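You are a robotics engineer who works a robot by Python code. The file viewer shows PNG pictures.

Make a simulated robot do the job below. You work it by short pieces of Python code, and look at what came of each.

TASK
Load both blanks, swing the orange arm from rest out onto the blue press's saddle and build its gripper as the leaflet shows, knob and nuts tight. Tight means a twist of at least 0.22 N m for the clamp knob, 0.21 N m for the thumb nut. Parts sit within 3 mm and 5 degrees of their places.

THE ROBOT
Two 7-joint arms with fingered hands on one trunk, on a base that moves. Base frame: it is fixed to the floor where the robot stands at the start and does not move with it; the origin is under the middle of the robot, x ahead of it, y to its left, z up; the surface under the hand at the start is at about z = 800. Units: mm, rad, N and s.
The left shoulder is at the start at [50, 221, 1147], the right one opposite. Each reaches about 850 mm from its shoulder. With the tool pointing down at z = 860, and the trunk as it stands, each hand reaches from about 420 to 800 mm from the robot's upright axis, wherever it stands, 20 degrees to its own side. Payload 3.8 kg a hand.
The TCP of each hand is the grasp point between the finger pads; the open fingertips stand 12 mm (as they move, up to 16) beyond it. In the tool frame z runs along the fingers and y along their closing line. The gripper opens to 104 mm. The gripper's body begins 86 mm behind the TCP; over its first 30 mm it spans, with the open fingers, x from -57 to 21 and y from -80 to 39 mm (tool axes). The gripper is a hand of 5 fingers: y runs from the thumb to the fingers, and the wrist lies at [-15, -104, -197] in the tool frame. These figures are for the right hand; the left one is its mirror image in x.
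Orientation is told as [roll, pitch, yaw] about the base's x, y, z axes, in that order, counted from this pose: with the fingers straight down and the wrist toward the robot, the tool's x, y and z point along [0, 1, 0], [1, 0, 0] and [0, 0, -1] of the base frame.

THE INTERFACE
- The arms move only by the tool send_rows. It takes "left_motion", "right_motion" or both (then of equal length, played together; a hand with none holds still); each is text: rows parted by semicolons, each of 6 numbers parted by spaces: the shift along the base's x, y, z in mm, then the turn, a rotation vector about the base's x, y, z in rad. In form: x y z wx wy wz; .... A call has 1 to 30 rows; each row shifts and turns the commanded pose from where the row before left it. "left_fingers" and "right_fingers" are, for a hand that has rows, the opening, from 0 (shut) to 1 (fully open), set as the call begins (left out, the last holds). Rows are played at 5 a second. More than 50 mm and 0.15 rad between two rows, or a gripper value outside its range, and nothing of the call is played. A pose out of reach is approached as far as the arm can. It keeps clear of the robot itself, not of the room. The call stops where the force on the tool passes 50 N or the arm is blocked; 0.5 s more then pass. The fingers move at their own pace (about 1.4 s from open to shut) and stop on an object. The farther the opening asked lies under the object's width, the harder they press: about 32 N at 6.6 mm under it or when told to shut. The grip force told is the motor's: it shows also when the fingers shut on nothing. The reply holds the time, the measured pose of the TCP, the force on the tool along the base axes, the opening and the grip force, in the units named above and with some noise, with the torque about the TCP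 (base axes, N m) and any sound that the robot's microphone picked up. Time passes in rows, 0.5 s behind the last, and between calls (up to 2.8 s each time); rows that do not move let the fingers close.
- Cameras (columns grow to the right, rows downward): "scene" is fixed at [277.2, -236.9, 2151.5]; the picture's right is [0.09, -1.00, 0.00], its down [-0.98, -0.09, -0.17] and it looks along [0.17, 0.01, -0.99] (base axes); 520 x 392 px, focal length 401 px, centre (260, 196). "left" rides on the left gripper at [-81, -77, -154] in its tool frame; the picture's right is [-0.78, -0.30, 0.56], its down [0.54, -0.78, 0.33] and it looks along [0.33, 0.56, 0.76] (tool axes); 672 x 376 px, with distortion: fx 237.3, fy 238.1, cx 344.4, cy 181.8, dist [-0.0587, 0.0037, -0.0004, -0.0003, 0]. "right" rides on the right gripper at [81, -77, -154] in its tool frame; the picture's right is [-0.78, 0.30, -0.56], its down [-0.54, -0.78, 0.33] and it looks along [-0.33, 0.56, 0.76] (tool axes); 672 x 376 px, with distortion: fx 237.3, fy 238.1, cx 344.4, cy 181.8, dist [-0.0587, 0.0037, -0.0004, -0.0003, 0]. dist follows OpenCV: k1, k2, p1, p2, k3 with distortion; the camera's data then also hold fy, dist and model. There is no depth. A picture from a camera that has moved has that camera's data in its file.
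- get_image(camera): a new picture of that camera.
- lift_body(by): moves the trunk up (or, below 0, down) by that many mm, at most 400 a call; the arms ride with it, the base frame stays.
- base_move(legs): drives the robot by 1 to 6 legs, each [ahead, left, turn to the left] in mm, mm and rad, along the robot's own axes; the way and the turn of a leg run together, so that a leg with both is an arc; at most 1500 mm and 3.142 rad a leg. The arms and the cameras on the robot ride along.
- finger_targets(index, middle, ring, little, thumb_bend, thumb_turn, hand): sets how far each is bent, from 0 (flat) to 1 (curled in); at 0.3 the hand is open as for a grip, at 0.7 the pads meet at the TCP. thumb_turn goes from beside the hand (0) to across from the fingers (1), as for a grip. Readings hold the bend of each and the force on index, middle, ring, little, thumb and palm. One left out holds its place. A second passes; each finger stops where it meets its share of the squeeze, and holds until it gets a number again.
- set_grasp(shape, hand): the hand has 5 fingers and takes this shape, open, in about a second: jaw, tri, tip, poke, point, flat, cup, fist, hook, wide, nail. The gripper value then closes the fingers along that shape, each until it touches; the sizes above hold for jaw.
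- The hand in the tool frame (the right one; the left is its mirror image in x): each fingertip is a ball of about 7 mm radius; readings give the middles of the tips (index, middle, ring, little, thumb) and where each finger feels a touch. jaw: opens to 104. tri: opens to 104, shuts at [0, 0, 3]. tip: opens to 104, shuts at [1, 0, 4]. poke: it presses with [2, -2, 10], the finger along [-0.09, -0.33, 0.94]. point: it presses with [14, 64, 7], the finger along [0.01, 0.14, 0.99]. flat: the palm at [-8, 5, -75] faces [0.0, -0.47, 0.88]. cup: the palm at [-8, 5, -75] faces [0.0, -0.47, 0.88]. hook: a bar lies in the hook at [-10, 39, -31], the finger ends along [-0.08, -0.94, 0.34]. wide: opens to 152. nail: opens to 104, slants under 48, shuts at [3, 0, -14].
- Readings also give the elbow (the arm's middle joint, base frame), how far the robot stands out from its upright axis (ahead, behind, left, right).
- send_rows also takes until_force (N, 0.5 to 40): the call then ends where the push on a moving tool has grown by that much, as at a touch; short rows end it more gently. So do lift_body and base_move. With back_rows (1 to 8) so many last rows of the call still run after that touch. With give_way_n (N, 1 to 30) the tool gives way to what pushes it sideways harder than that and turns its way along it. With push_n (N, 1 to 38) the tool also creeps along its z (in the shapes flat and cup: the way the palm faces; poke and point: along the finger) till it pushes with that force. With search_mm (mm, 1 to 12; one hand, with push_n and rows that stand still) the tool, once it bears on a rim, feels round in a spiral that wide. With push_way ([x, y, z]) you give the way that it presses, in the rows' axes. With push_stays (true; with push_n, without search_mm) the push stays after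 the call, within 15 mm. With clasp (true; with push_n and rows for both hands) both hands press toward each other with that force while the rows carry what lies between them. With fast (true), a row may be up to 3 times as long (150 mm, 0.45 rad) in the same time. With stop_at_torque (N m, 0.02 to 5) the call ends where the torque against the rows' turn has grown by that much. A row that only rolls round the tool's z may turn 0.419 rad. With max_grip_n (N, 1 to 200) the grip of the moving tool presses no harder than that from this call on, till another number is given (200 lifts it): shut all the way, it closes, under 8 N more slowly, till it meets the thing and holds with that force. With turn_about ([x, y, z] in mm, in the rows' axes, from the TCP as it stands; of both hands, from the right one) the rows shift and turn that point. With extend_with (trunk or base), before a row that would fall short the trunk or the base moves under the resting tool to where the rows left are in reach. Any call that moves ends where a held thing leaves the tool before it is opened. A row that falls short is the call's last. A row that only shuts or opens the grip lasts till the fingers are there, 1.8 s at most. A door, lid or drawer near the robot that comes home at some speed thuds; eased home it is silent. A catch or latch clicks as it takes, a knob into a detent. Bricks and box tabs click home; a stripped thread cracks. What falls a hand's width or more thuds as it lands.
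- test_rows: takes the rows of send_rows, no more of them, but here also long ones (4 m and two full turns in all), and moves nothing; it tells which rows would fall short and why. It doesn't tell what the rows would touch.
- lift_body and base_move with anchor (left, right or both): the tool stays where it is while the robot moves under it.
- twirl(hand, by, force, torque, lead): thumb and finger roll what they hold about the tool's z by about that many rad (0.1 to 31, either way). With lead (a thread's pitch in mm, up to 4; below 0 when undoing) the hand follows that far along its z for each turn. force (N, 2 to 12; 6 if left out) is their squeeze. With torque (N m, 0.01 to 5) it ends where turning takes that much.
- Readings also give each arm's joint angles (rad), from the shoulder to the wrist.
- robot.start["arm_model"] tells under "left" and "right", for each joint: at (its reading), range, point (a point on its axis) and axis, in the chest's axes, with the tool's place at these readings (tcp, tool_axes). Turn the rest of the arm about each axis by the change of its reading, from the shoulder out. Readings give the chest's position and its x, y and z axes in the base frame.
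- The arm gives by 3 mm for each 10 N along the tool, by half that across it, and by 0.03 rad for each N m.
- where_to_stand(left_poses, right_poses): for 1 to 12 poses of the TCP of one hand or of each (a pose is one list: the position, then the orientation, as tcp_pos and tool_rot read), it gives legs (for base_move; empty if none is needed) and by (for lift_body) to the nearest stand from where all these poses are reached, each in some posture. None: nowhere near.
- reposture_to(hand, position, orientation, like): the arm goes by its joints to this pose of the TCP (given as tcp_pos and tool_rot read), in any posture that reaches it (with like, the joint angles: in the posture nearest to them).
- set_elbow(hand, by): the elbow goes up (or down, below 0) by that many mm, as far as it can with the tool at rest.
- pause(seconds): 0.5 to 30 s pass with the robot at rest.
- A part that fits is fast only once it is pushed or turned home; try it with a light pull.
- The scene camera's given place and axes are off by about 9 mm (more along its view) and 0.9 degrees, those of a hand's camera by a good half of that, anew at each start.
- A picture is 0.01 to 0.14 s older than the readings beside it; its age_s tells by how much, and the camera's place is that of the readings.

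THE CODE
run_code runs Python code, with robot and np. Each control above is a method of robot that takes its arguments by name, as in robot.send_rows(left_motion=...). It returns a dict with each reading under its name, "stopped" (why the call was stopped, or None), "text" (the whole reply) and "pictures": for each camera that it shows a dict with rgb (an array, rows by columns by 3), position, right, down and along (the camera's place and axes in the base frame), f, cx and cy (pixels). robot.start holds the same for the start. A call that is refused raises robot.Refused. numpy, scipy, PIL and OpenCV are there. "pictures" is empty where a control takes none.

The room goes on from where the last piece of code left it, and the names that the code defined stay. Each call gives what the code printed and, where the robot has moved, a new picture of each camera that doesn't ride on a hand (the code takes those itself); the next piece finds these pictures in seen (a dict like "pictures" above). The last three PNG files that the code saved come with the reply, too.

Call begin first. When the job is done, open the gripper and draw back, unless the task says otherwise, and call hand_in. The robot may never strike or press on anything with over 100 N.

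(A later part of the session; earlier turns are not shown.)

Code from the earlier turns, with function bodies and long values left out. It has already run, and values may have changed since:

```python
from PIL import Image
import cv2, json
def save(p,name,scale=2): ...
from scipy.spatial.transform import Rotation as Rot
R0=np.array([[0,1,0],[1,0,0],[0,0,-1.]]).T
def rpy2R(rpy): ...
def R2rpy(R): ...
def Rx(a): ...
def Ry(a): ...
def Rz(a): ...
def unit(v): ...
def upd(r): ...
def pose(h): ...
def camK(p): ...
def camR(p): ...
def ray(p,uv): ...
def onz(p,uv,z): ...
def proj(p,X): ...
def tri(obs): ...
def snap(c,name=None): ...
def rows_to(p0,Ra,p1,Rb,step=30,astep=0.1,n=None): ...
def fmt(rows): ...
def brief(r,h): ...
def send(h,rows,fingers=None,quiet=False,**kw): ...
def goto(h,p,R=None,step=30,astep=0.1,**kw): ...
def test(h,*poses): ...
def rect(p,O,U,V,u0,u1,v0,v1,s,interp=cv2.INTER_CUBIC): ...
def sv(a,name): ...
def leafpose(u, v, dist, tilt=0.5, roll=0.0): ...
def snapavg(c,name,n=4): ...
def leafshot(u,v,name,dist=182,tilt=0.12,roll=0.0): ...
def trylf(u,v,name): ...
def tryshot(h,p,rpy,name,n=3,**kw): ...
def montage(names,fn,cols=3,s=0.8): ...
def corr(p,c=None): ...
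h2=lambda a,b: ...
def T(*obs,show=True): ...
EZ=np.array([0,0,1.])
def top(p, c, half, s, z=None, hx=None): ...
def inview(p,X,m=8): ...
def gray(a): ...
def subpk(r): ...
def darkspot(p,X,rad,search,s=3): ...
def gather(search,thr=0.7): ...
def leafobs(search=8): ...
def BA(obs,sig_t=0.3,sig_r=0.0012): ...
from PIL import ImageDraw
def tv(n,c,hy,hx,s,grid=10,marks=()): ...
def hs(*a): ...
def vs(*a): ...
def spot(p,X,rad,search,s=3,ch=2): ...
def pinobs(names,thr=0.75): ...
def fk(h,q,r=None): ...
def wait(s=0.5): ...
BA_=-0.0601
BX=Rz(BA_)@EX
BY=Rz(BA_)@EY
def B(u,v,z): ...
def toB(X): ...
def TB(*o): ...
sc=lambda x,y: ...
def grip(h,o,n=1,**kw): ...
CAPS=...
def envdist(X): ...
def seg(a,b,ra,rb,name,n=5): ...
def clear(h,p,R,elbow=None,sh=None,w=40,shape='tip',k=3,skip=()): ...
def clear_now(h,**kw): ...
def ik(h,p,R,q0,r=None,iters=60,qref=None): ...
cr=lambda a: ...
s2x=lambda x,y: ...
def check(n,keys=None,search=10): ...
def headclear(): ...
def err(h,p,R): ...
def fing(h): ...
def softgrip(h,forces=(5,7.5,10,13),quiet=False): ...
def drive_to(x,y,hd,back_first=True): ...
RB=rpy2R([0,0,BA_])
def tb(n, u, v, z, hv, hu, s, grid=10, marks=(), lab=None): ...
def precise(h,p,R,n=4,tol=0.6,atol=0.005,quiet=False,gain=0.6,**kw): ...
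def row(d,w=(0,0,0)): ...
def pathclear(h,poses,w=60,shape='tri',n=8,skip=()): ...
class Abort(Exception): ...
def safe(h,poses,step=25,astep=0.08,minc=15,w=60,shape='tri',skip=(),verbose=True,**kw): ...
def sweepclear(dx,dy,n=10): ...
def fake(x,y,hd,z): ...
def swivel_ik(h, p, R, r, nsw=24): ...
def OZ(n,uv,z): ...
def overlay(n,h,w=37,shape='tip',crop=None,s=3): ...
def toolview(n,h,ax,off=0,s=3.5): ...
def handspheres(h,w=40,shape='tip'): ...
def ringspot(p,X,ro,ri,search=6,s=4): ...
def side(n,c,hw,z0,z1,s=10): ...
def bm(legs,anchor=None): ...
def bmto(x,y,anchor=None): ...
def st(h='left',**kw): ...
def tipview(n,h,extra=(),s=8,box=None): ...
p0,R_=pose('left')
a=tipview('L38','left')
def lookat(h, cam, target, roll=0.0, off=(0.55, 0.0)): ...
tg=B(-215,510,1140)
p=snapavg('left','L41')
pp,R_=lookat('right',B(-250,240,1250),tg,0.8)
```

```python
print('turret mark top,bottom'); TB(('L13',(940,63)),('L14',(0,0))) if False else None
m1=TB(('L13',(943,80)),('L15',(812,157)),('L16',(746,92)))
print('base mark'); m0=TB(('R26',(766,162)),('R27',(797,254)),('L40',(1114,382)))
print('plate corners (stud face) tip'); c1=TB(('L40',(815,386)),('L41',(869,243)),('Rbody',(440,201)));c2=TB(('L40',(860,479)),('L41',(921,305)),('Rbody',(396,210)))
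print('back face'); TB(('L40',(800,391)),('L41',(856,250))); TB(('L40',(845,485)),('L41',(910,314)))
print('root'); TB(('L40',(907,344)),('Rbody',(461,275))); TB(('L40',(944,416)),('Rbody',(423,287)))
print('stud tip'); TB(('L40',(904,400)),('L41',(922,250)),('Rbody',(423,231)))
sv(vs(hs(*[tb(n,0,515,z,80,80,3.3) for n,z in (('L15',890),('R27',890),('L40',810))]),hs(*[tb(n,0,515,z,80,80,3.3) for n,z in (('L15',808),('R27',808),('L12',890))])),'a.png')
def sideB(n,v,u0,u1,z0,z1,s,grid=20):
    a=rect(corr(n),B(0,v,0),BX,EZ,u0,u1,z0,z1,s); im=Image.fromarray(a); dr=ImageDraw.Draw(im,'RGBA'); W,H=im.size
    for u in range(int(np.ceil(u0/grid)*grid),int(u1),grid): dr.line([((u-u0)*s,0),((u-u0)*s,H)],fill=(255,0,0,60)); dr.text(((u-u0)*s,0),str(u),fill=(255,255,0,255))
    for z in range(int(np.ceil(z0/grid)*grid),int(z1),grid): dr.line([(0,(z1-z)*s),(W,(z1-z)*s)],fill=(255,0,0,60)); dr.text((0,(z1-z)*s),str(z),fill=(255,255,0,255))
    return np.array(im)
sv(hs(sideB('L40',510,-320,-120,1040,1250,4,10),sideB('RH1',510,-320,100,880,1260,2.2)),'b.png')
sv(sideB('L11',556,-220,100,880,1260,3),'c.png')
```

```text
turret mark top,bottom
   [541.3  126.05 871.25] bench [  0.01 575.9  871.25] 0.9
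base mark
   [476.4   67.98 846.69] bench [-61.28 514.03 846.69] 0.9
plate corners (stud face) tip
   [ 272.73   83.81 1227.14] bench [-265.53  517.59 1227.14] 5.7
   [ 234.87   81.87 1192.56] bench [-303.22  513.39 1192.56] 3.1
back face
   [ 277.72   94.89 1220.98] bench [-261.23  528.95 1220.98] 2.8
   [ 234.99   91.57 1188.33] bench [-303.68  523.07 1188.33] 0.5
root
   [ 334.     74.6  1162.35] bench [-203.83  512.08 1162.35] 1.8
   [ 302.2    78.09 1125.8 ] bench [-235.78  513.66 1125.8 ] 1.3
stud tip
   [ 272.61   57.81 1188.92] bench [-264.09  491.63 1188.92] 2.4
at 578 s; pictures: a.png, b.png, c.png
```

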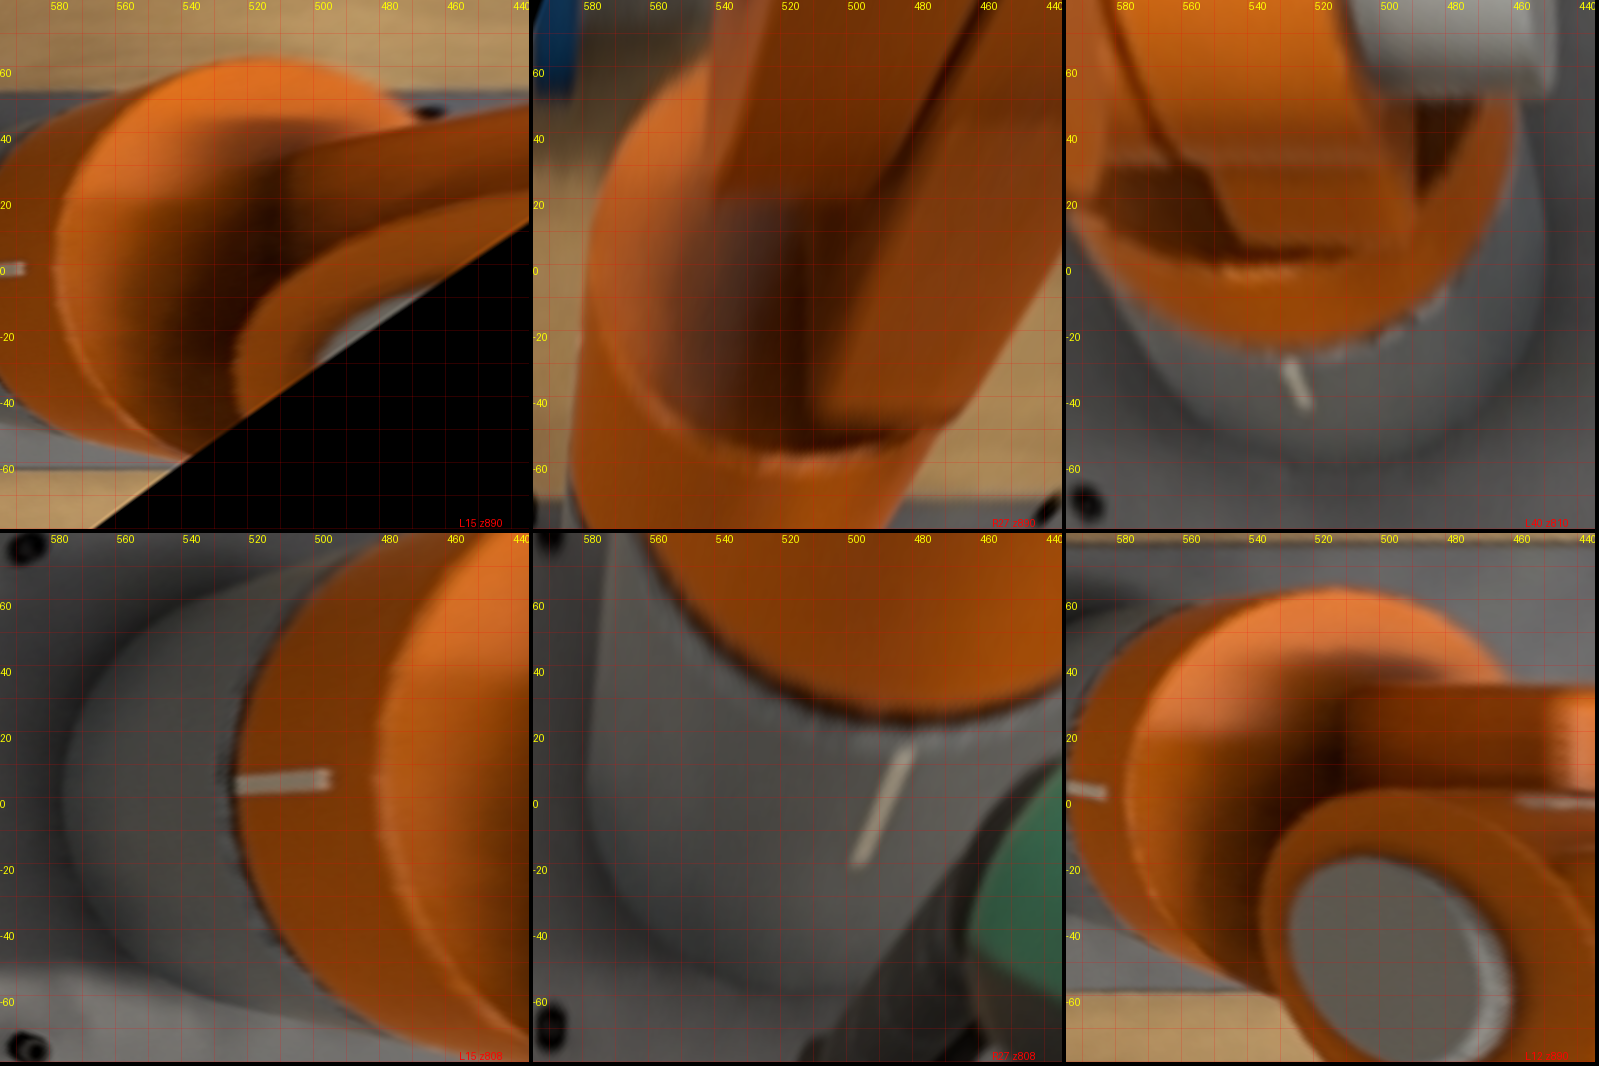

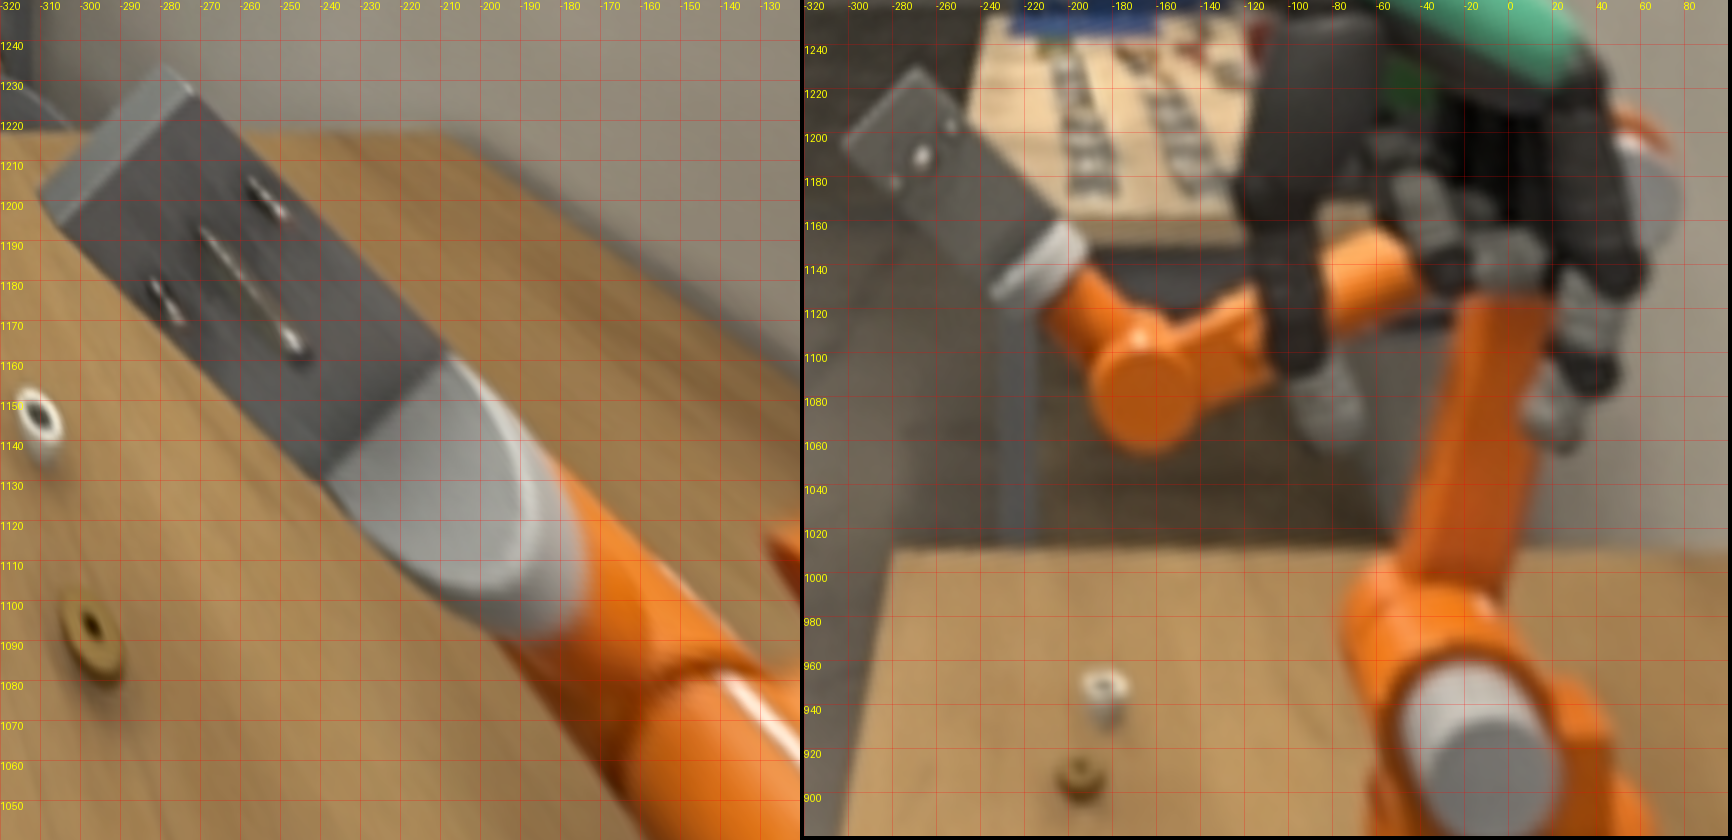

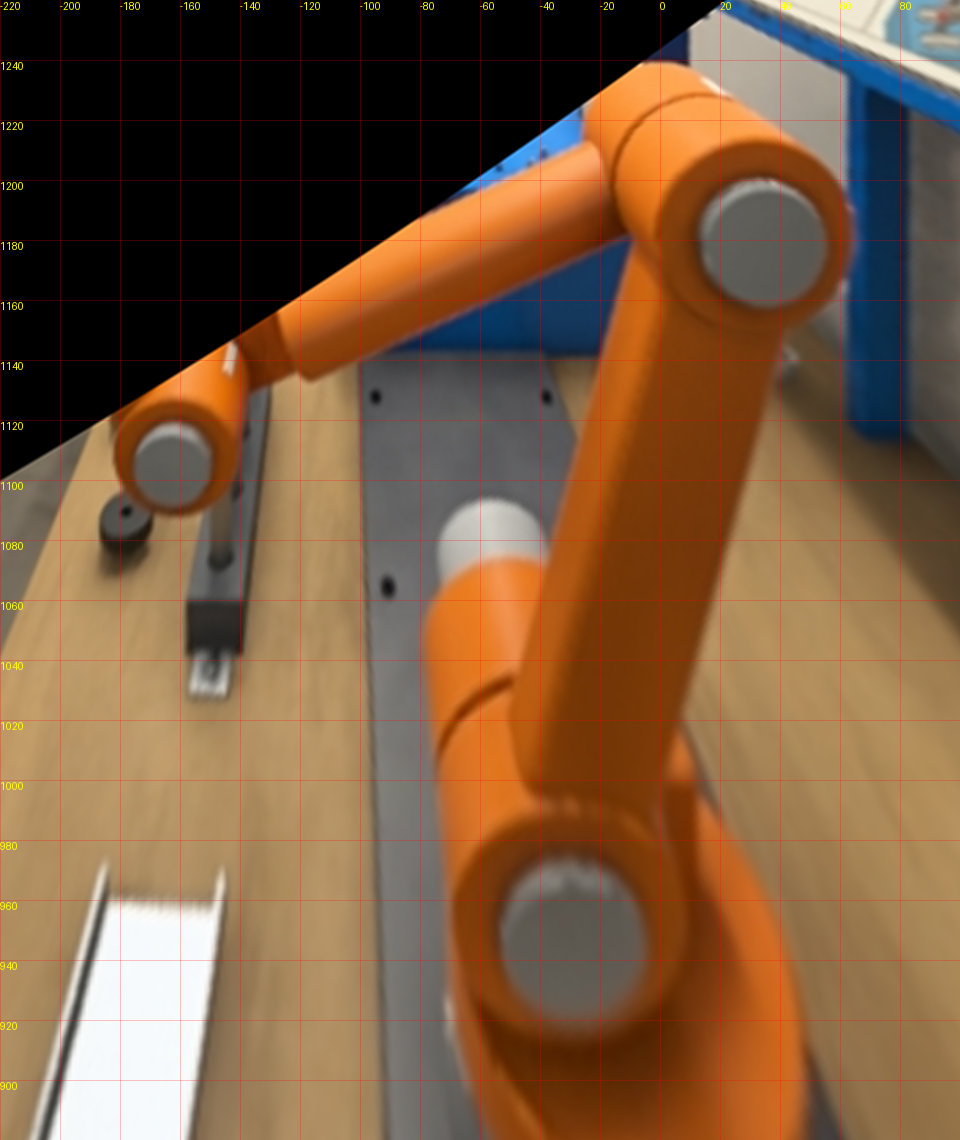

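```python
D=np.pi/180
OA=dict(vT=514.5,f0=30,z0=950,L1=240,L2=220,sf=80,ss=145,st=170)
oq=np.array([-90,105,-130,70,90.])   # turret, shoulder elevation, elbow rel, wrist rel, roll (0 = stud up)
def oframes(q):
    f=Rz(q[0]*D)@(-BY); l=np.cross(EZ,f); O=B(0,OA['vT'],0)
    def dirs(a): return f*np.cos(a*D)+EZ*np.sin(a*D), -f*np.sin(a*D)+EZ*np.cos(a*D)
    sh=O+f*OA['f0']+EZ*OA['z0']; d1,n1=dirs(q[1]); el=sh+d1*OA['L1']; d2,n2=dirs(q[1]+q[2]); wr=el+d2*OA['L2']; d3,n3=dirs(q[1]+q[2]+q[3])
    n=n3*np.cos(q[4]*D)+l*np.sin(q[4]*D); wv=np.cross(n,d3)
    return dict(f=f,l=l,O=O,sh=sh,el=el,wr=wr,d1=d1,n1=n1,d2=d2,n2=n2,d3=d3,n3=n3,n=n,w=wv)
def oset(q):
    global oq; oq=np.array(q,float); F=oframes(oq); l=F['l']; b=lambda X: toB(X)
    for k in list(CAPS):
        if k.startswith('o_'): CAPS.pop(k)
    CAPS.update({'o_tur':(b(F['O']+EZ*810),b(F['O']+EZ*860),64),'o_sh':(b(F['sh']-l*15),b(F['sh']+l*55),41),'o_up':(b(F['sh']-l*23),b(F['el']-l*23),27),'o_el':(b(F['el']-l*22),b(F['el']+l*45),36),
      'o_fore':(b(F['el']+l*20),b(F['wr']+l*20-F['d2']*45),21),'o_wr':(b(F['wr']-l*5),b(F['wr']+l*25),27),'o_link':(b(F['wr']),b(F['wr']+F['d3']*70),16),'o_fl':(b(F['wr']+F['d3']*74-F['w']*12),b(F['wr']+F['d3']*74+F['w']*12),15),
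      'o_stud':(b(F['wr']+F['d3']*145),b(F['wr']+F['d3']*145+F['n']*28),4)})
    for i,x in enumerate((-19,-6,6,19)): CAPS[f'o_pl{i}']=(b(F['wr']+F['d3']*82+F['w']*x),b(F['wr']+F['d3']*166+F['w']*x),6)
    return F
def ocurves(q):
    F=oframes(q); ks=np.linspace(0,2*np.pi,33); l=F['l']; out=[]
    circ=lambda c,a,b,r:[c+r*(a*np.cos(k)+b*np.sin(k)) for k in ks]
    out+=[circ(F['sh']-l*45,F['f'],EZ,24),circ(F['el']-l*44,F['f'],EZ,20.5),circ(F['wr']-l*22,F['f'],EZ,14.5),circ(F['wr']+F['d3']*OA['sf'],F['w'],F['n'],24)]
    out+=[circ(F['el']+l*73,F['f'],EZ,22),circ(F['sh']+l*84,F['f'],EZ,26)]
    for sg in(-1,1): out.append([F['wr']+F['d3']*s+F['w']*x+F['n']*5*sg for s,x in((80,-24),(OA['st'],-24),(OA['st'],24),(80,24),(80,-24))])
    out.append([F['wr']+F['d3']*OA['ss']+F['n']*z for z in (5,31)])
    for x in(-15,15): out.append([F['wr']+F['d3']*OA['ss']+F['w']*x+F['n']*z for z in (5,15)])
    return out
def odraw(n,q=None,s=2.5,crop=None):
    p=corr(n); im=cv2.resize(p['rgb'],None,fx=s,fy=s,interpolation=cv2.INTER_CUBIC)
    for c in ocurves(oq if q is None else q):
        c=np.array(c)
        if not all(inview(p,x,-60) for x in c): continue
        cv2.polylines(im,[((proj(p,c)+0.5)*s).astype(np.int32)],False,(0,255,255),1,cv2.LINE_AA)
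    if crop: im=im[int(crop[1]*s):int(crop[3]*s),int(crop[0]*s):int(crop[2]*s)]
    return im
oset(oq)
sv(hs(odraw('L40',s=3.5,crop=(380,0,620,260)),odraw('L5',s=3.5,crop=(110,0,400,260))),'a.png')
sv(hs(odraw('Rbody',s=5,crop=(180,90,340,280)),odraw('sA',s=5,crop=(100,105,210,280))),'b.png')
```

```text
at 578 s; pictures: a.png, b.png
```

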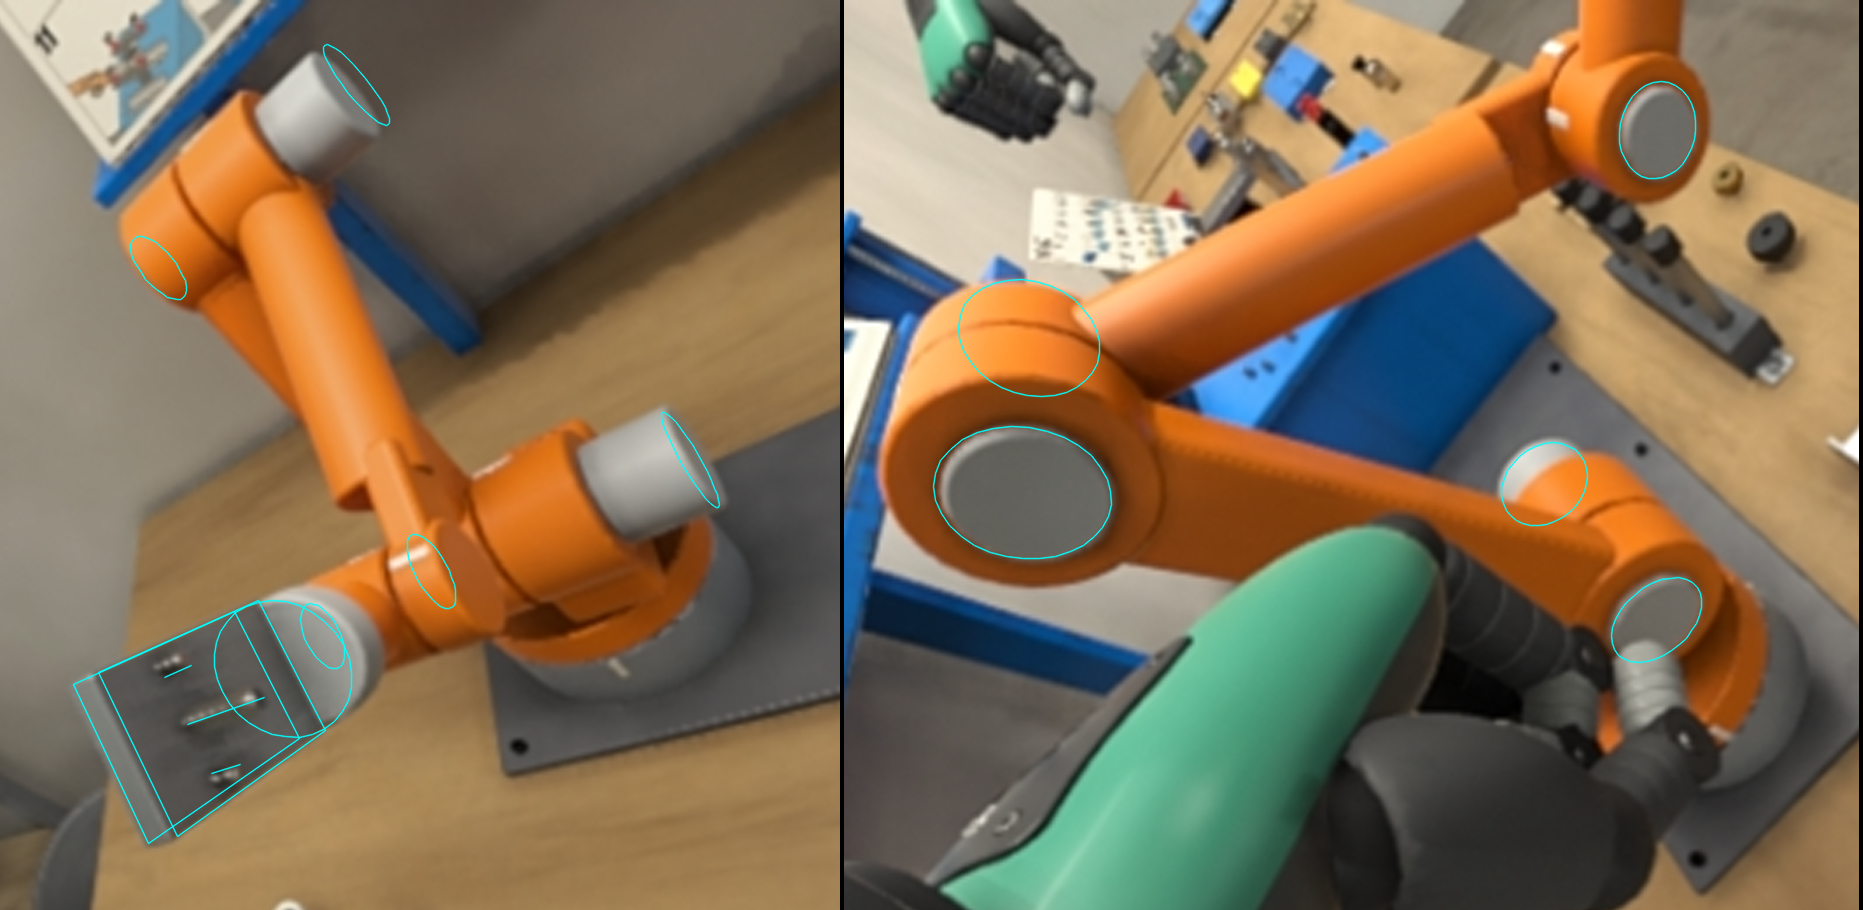

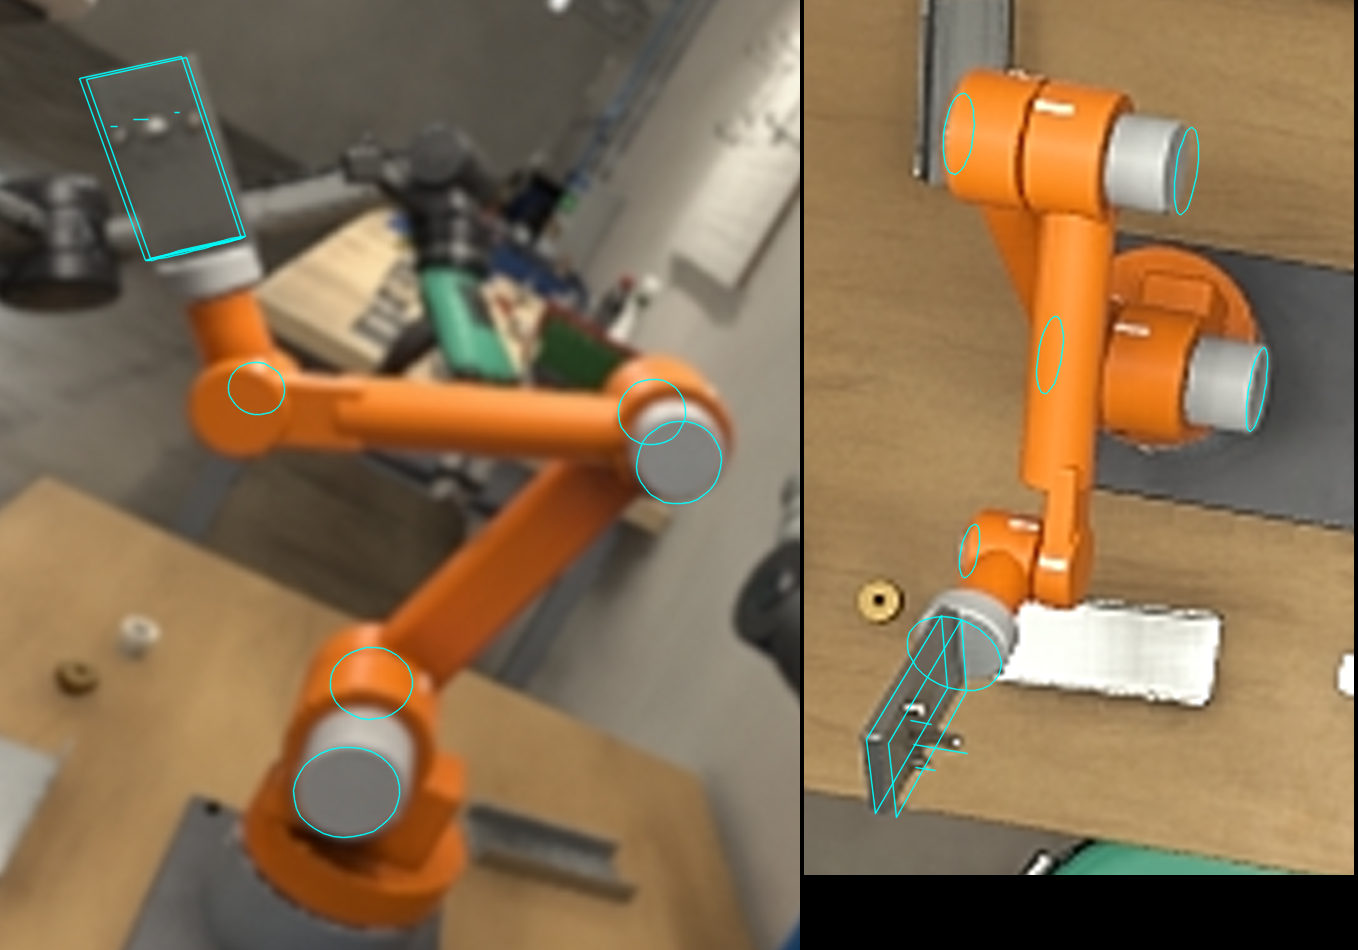

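```python
def j1pose(a,up=0,lat=-3):
    q=oq.copy(); q[0]=a; F=oframes(q)
    R=Rz(BA_+a*D)@Rx(-0.3)@R0
    return F['wr']+F['d3']*113+F['n3']*6+F['l']*lat-R[:,2]*(3.5+up),R
safe('left',[(B(-400,600,1380),rpy2R([0,0,-0.6]))],shape='tip',w=40)
print(sweepclear(0,200),sweepclear(150,200))
drive_to(-110,-130,-0.06); st()
upd(robot.set_grasp(shape='tri',hand='left')); grip('left',0.27)
pp,R_=j1pose(-90); print(clear('left',pp,R_,w=28,shape='tri',k=6))
test('left',j1pose(-90,120),*[j1pose(a) for a in (-90,-75,-60,-45,-30,-15,0,3)])
```

```text
left [ 143.6  173.9 1381.5] elbow [-156.2, 192.5, 1342.9] [(193, 'o_pl0', 'finger'), (197, 'o_pl1', 'finger')]
{'left': (186, 'o_pl0', 'finger'), 'right': (408, 'o_stud', 'finger')} {'left': (186, 'o_pl0', 'finger'), 'right': (347, 'saddle', 'finger')}
base [-112.2, -129.4, -0.052] stop None
left [-287.28  796.88 1380.4 ] elbowB [-592.68  795.94 1341.8 ] q [1.902, 1.515, -1.066, 1.41, 1.838, -1.84, -0.49] [(282, 'o_pl3', 'upper'), (287, 'o_pl2', 'upper'), (293, 'o_pl1', 'upper')] chest z 1317.9
[(11, 'o_stud', 'finger'), (15, 'o_pl0', 'finger'), (15, 'o_pl1', 'finger'), (20, 'o_pl2', 'finger'), (24, 'o_fl', 'finger'), (28, 'o_pl3', 'finger')]
every row is in reach
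left fingertips at the last pose, as now bent (base frame): [[554.0, -188.0, 1175.0], [554.0, -171.0, 1170.0], [527.0, -138.0, 1221.0], [526.0, -125.0, 1224.0], [512.0, -179.0, 1173.0]]
at 586 s; pictures: scene
```

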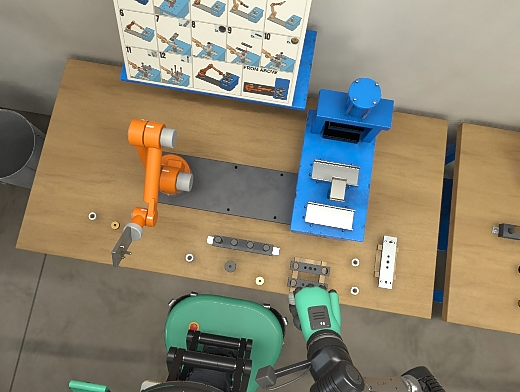

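```python
safe('left',[j1pose(-90,150),j1pose(-90,45)],shape='tri',w=28,minc=8); wait()
p=snapavg('left','L42'); sv(odraw('L42',s=2.3),'a.png')
```

```text
left [ 338.9   80.  1318.3] elbow [135.9, 276.7, 1357.1] [(117, 'o_pl0', 'finger'), (129, 'o_pl1', 'finger')]
left [ 311.1   81.1 1220.4] elbow [103.4, 314.4, 1314.9] [(31, 'o_pl0', 'finger'), (42, 'o_pl1', 'finger')]
at 591 s; pictures: scene, a.png
```

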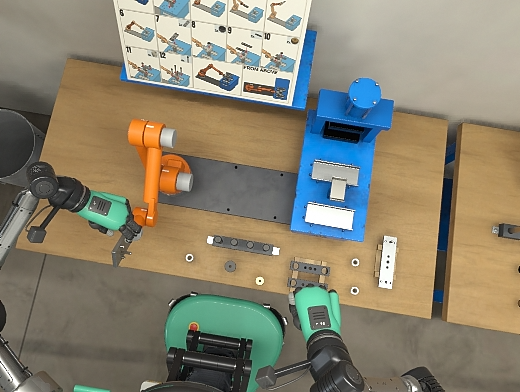

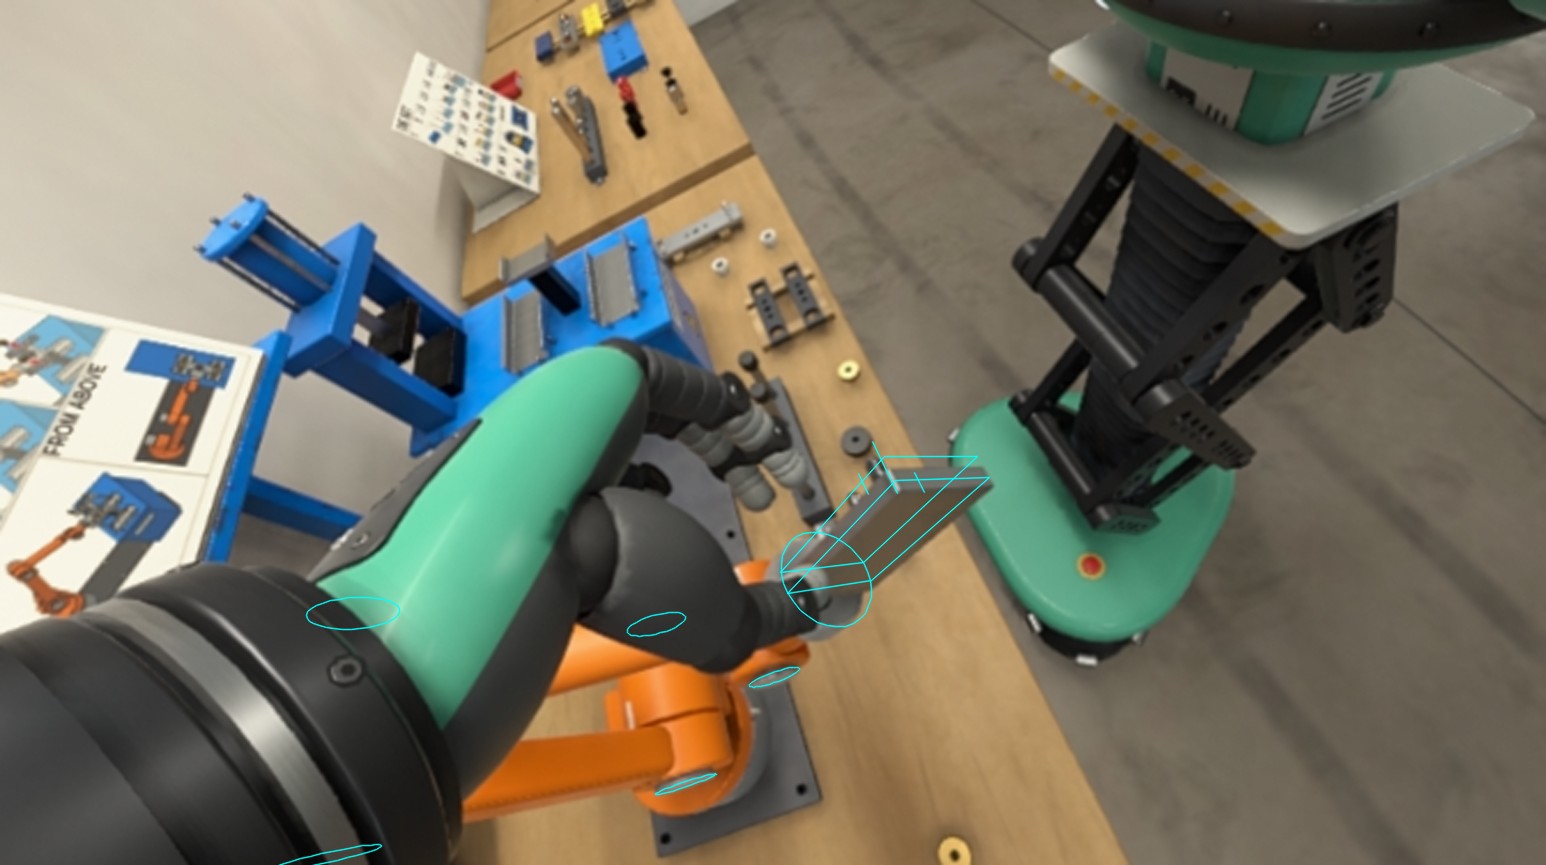

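```python
r=goto('left',*j1pose(-90,0,-5),step=4,until_force=3); wait(); fing('left')
def arc(h,fn,a0,a1,da,**kw):
    n=max(1,int(np.ceil(abs(a1-a0)/da))); ps=[fn(a) for a in np.linspace(a0,a1,n+1)]; rows=[]
    for (pa,Ra),(pb,Rb) in zip(ps[:-1],ps[1:]): rows+=rows_to(pa,Ra,pb,Rb,n=1)
    return send(h,rows,quiet=True,**kw)
def turret_angle(h='left',lat=-5):
    t,R_=pose(h); m=toB(t+R_[:,2]*3.5); return np.degrees(np.arctan2(m[0],-(m[1]-OA['vT'])))
for a in (-90,-87,-84):
    r=arc('left',lambda x:j1pose(x,0,-5),a,a+3,0.5,until_force=15); print(turret_angle(),r['left_force'],r['stopped'],[k for k in r if 'sound' in k or 'hear' in k]); wait(); fing('left')
    if r['stopped']: break
p=snapavg('left','L43'); sv(odraw('L43',s=2.3),'a.png')
```

```text
t=594.1 left pos [298.0, 83.0, 1174.8] rot [-0.298, -0.002, -1.634] F [0.5, 0.0, -0.1] M [0.01, -0.01, 0.0] w 28.7 g 0.1 stop: None left joints allow a turn about the tool's z of=[1.222, -4.014]
left w 28.7 g 0.1 ff [0.0, 0.1, 0.0, 0.0, 0.0, 0.0] tips [[-8.6, 21.1, 4.1], [8.3, 21.5, 3.7], [-0.4, -22.1, 3.2]] F [-0.28, -0.27, 0.04] M [0.02, 0.0, 0.02]
-88.40587434029197 [1.6, 2.1, -0.1] None []
left w 28.4 g 0.0 ff [0.0, 0.0, 0.1, 0.0, 2.2, 0.0] tips [[-8.6, 21.1, 4.1], [8.3, 21.5, 3.7], [-0.1, -24.0, 2.2]] F [0.43, 1.78, -0.16] M [0.04, -0.01, -0.01] left_touch=[None, None, None, None, [0.1, -17.0, 2.7]]
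-85.73067235081069 [0.5, 3.8, 0.5] None []
left w 27.6 g 0.0 ff [0.0, 0.0, 0.0, 0.1, 4.9, 0.0] tips [[-8.6, 21.1, 4.1], [8.3, 21.5, 3.7], [-0.3, -21.2, 3.4]] F [0.13, 4.99, -0.5] M [-0.03, 0.02, 0.02] left_touch=[None, None, None, None, [0.2, -15.0, 3.1]]
-82.71778773079319 [0.2, 4.9, -1.0] None []
left w 29.5 g 0.1 ff [0.0, 0.1, 0.0, 0.0, 4.9, 0.0] tips [[-8.6, 21.1, 4.1], [8.3, 21.5, 3.7], [0.2, -22.7, 3.1]] F [-0.41, 4.88, -1.35] M [0.01, 0.01, 0.0] left_touch=[None, None, None, None, [0.7, -17.5, 2.5]]
at 601 s; pictures: scene, a.png
```

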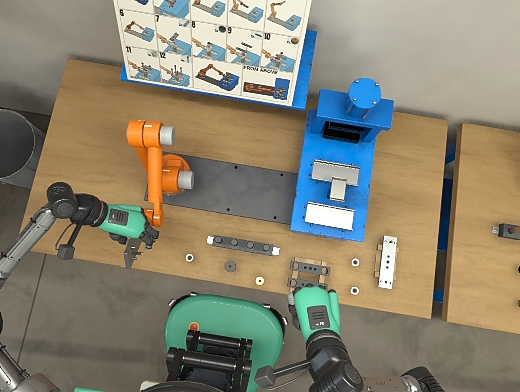

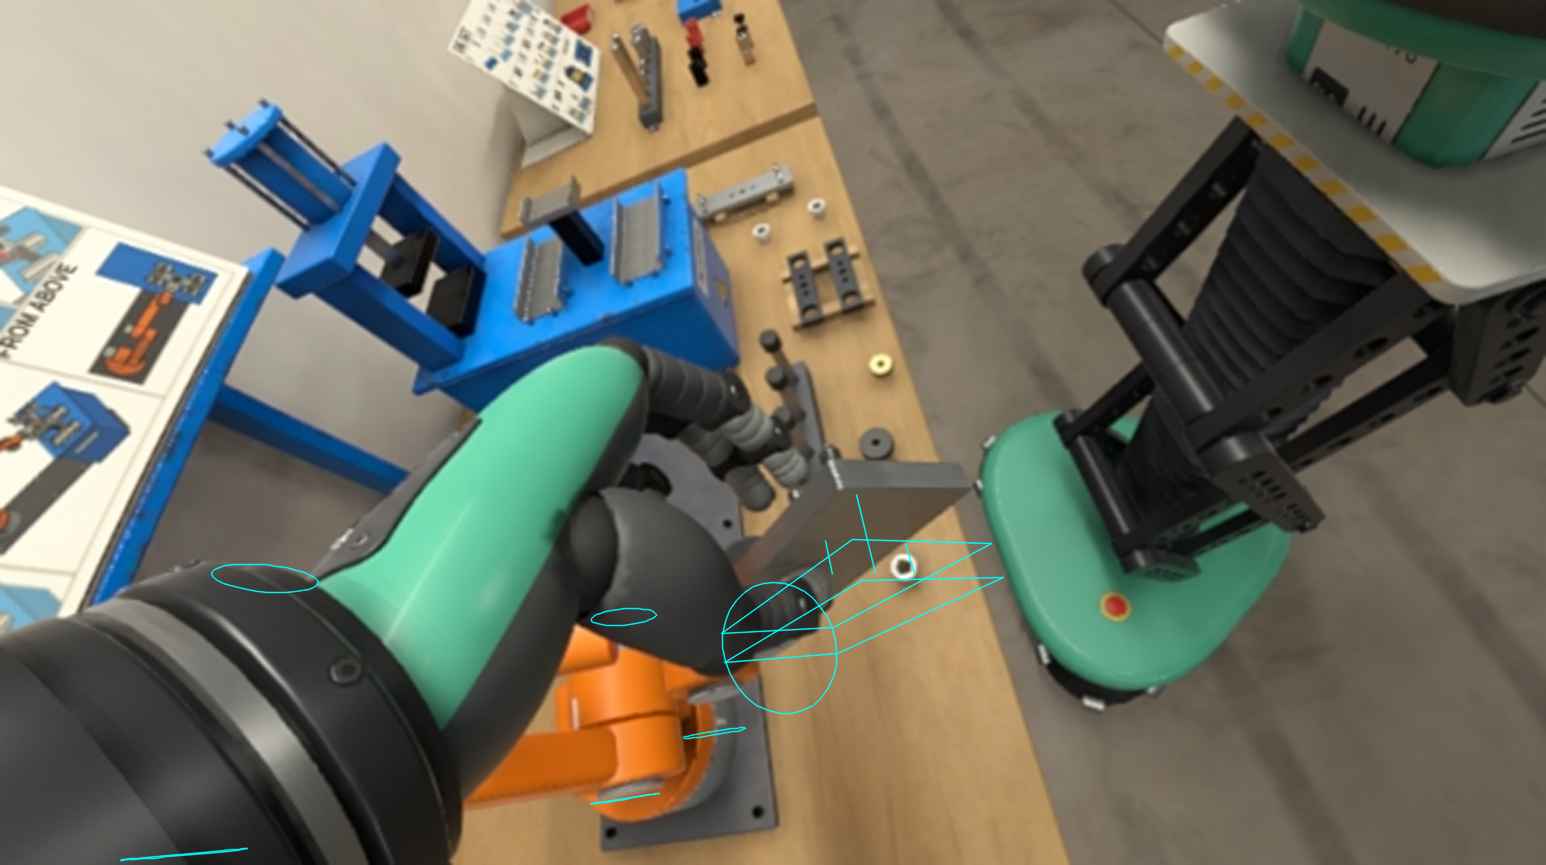

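```python
def extra(r): return {k:v for k,v in r.items() if k not in robot.start and k not in('pictures','text') and not k.startswith('left') and not k.startswith('right')}
for a in (-81,-66,-51,-36,-21):
    r=arc('left',lambda x:j1pose(x,0,-5),a,a+15,1.0,until_force=12); 
    q=oq.copy(); q[0]=a+15-2.6; F=oset(q); e=j1pose(a+15,0,-5)[0]-pose('left')[0]
    print(round(turret_angle(),1),'F(f,l,z)',np.array([F['f'],F['l'],EZ])@r['left_force'],'err',e,r['stopped'],extra(r),r['left_touch'] if 'left_touch' in r else None)
    if r['stopped']: break
wait(); p=snapavg('left','L44'); sv(odraw('L44',s=2.3),'a.png')
```

```text
-67.7 F(f,l,z) [ 0.16 -4.05 -1.2 ] err [ 0.65 -1.88  1.24] None {} [None, None, None, None, [0.3, -16.5, 3.2]]
-52.7 F(f,l,z) [ 0.4  -5.26 -0.4 ] err [ 0.2  -2.33  2.34] None {} [None, None, None, None, [0.3, -15.7, 2.9]]
-37.8 F(f,l,z) [-1.08 -4.48  0.8 ] err [ 2.06 -1.76  0.84] None {} [None, None, None, None, [0.4, -16.7, 2.9]]
-22.9 F(f,l,z) [ 0.22 -4.83 -0.5 ] err [ 2.36 -1.78  1.64] None {} [None, None, None, None, [-0.3, -16.6, 2.9]]
-7.6 F(f,l,z) [ 0.26 -5.06  0.1 ] err [1.98 0.07 0.24] None {} [None, None, None, None, [-0.5, -15.6, 2.7]]
at 619 s; pictures: scene, a.png
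```

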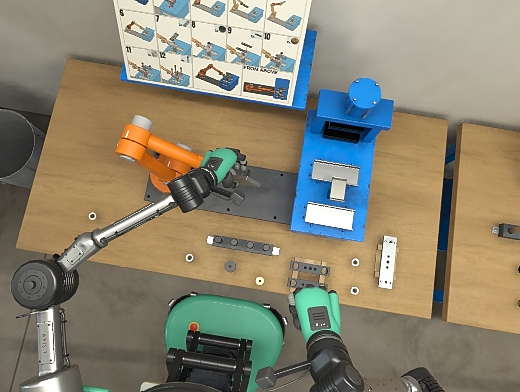

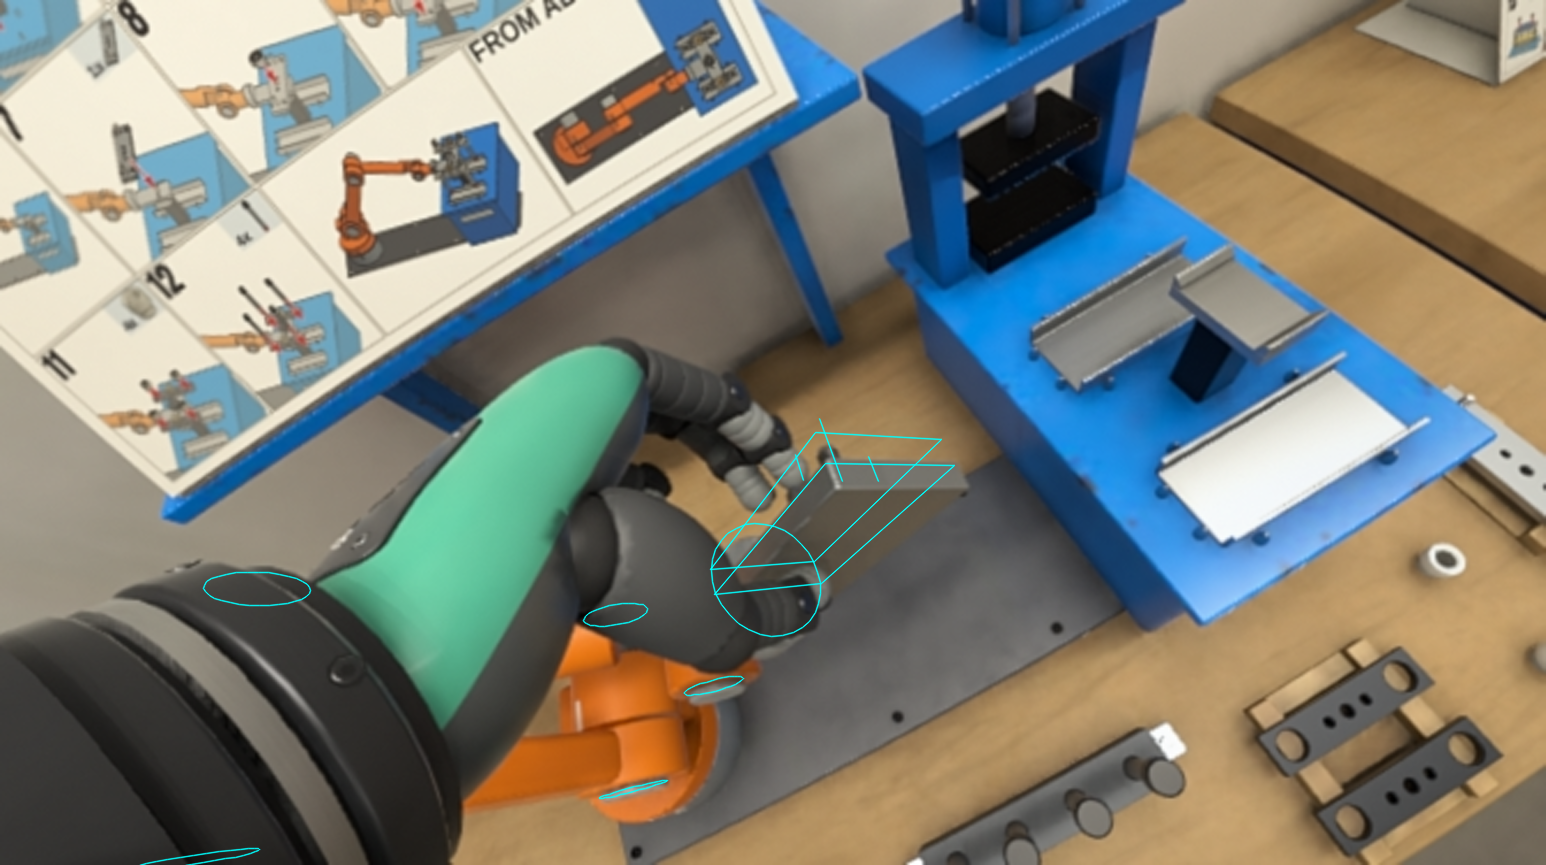

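```python
def ocurves(q):
    F=oframes(q); ks=np.linspace(0,2*np.pi,33); l=F['l']; out=[]
    circ=lambda c,a,b,r:[c+r*(a*np.cos(k)+b*np.sin(k)) for k in ks]
    out+=[circ(F['sh']-l*45,F['f'],EZ,24),circ(F['el']-l*44,F['f'],EZ,20.5),circ(F['wr']-l*22,F['f'],EZ,14.5),circ(F['wr']+F['d3']*OA['sf'],F['w'],F['n'],24)]
    for z in(-10,0): out.append([F['wr']+F['d3']*s+F['w']*x+F['n']*z for s,x in((80,-24),(OA['st'],-24),(OA['st'],24),(80,24),(80,-24))])
    out.append([F['wr']+F['d3']*OA['ss']+F['n']*z for z in (0,27)])
    for x in(-15,15): out.append([F['wr']+F['d3']*OA['ss']+F['w']*x+F['n']*z for z in (0,10)])
    return out
a=-6
for da in (3,2,1,1,0.5,0.5,0.5,0.5,0.5):
    r=arc('left',lambda x:j1pose(x,0,-5),a,a+da,0.25,until_force=6); a+=da; ex=extra(r); stp=r['stopped']
    r=wait(0.6); F=oframes([a-2.6,*oq[1:]])
    print(a,round(turret_angle(),2),'F',np.array([F['f'],F['l'],EZ])@r['left_mean force'],r['left_finger forces'][4],stp,ex,extra(r))
    if stp or ex or r['left_finger forces'][4]>7.5 or r['left_finger forces'][4]<2.5: break
q=oq.copy(); q[0]=turret_angle()-1.4; oset(q)
p=snapavg('left','L45'); sv(odraw('L45',s=2.3),'a.png')
```

```text
-3 -4.68 F [-1.36 -4.89  0.89] 4.8 None {} {}
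-1 -2.82 F [-0.44 -5.3   0.47] 4.9 None {} {}
0 -1.66 F [-0.75 -4.98 -0.24] 4.9 None {} {}
1 -0.96 F [-0.79 -4.31  0.4 ] 4.6 None {} {}
1.5 -0.21 F [-0.83 -4.7   0.14] 4.7 None {} {}
2.0 0.42 F [-0.45 -4.72  0.18] 4.7 None {} {}
2.5 0.78 F [-0.55 -4.9  -0.64] 4.9 None {} {}
3.0 1.56 F [-0.51 -5.31 -0.12] 5.1 None {} {}
3.5 1.75 F [-0.79 -5.62 -0.26] 6.0 None {} {}
at 635 s; pictures: scene, a.png
```

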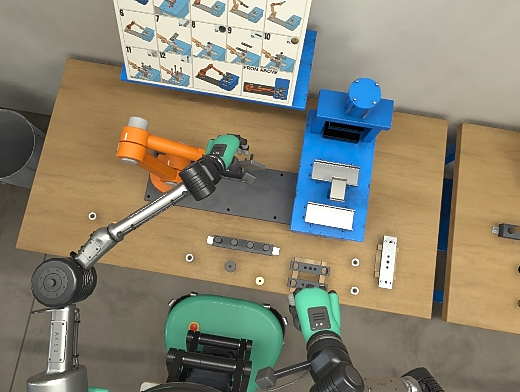

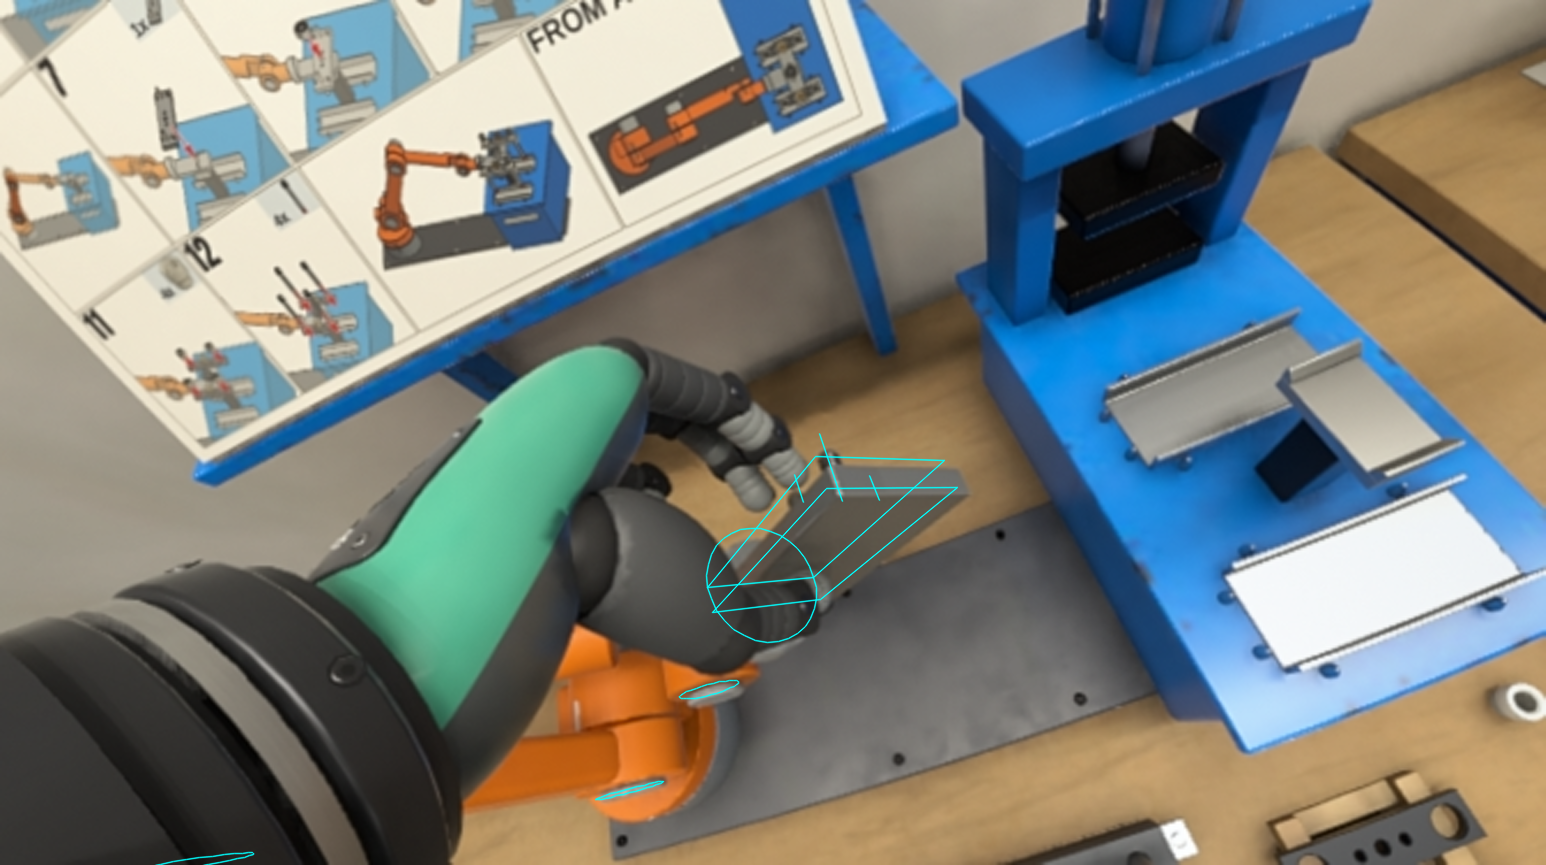

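```python
for da in (0.5,0.5):
    r=arc('left',lambda x:j1pose(x,0,-5),a,a+da,0.25,until_force=6); a+=da; ex=extra(r); stp=r['stopped']
    r=wait(0.6); F=oframes(oq)
    print(a,round(turret_angle(),2),'F',np.array([F['f'],F['l'],EZ])@r['left_mean force'],r['left_finger forces'][4],stp,ex,extra(r))
    if stp or r['left_finger forces'][4]>9: break
```

```text
4.0 1.78 F [-0.9  -8.53  0.06] 9.1 None {} {}
at 637 s; pictures: scene
```

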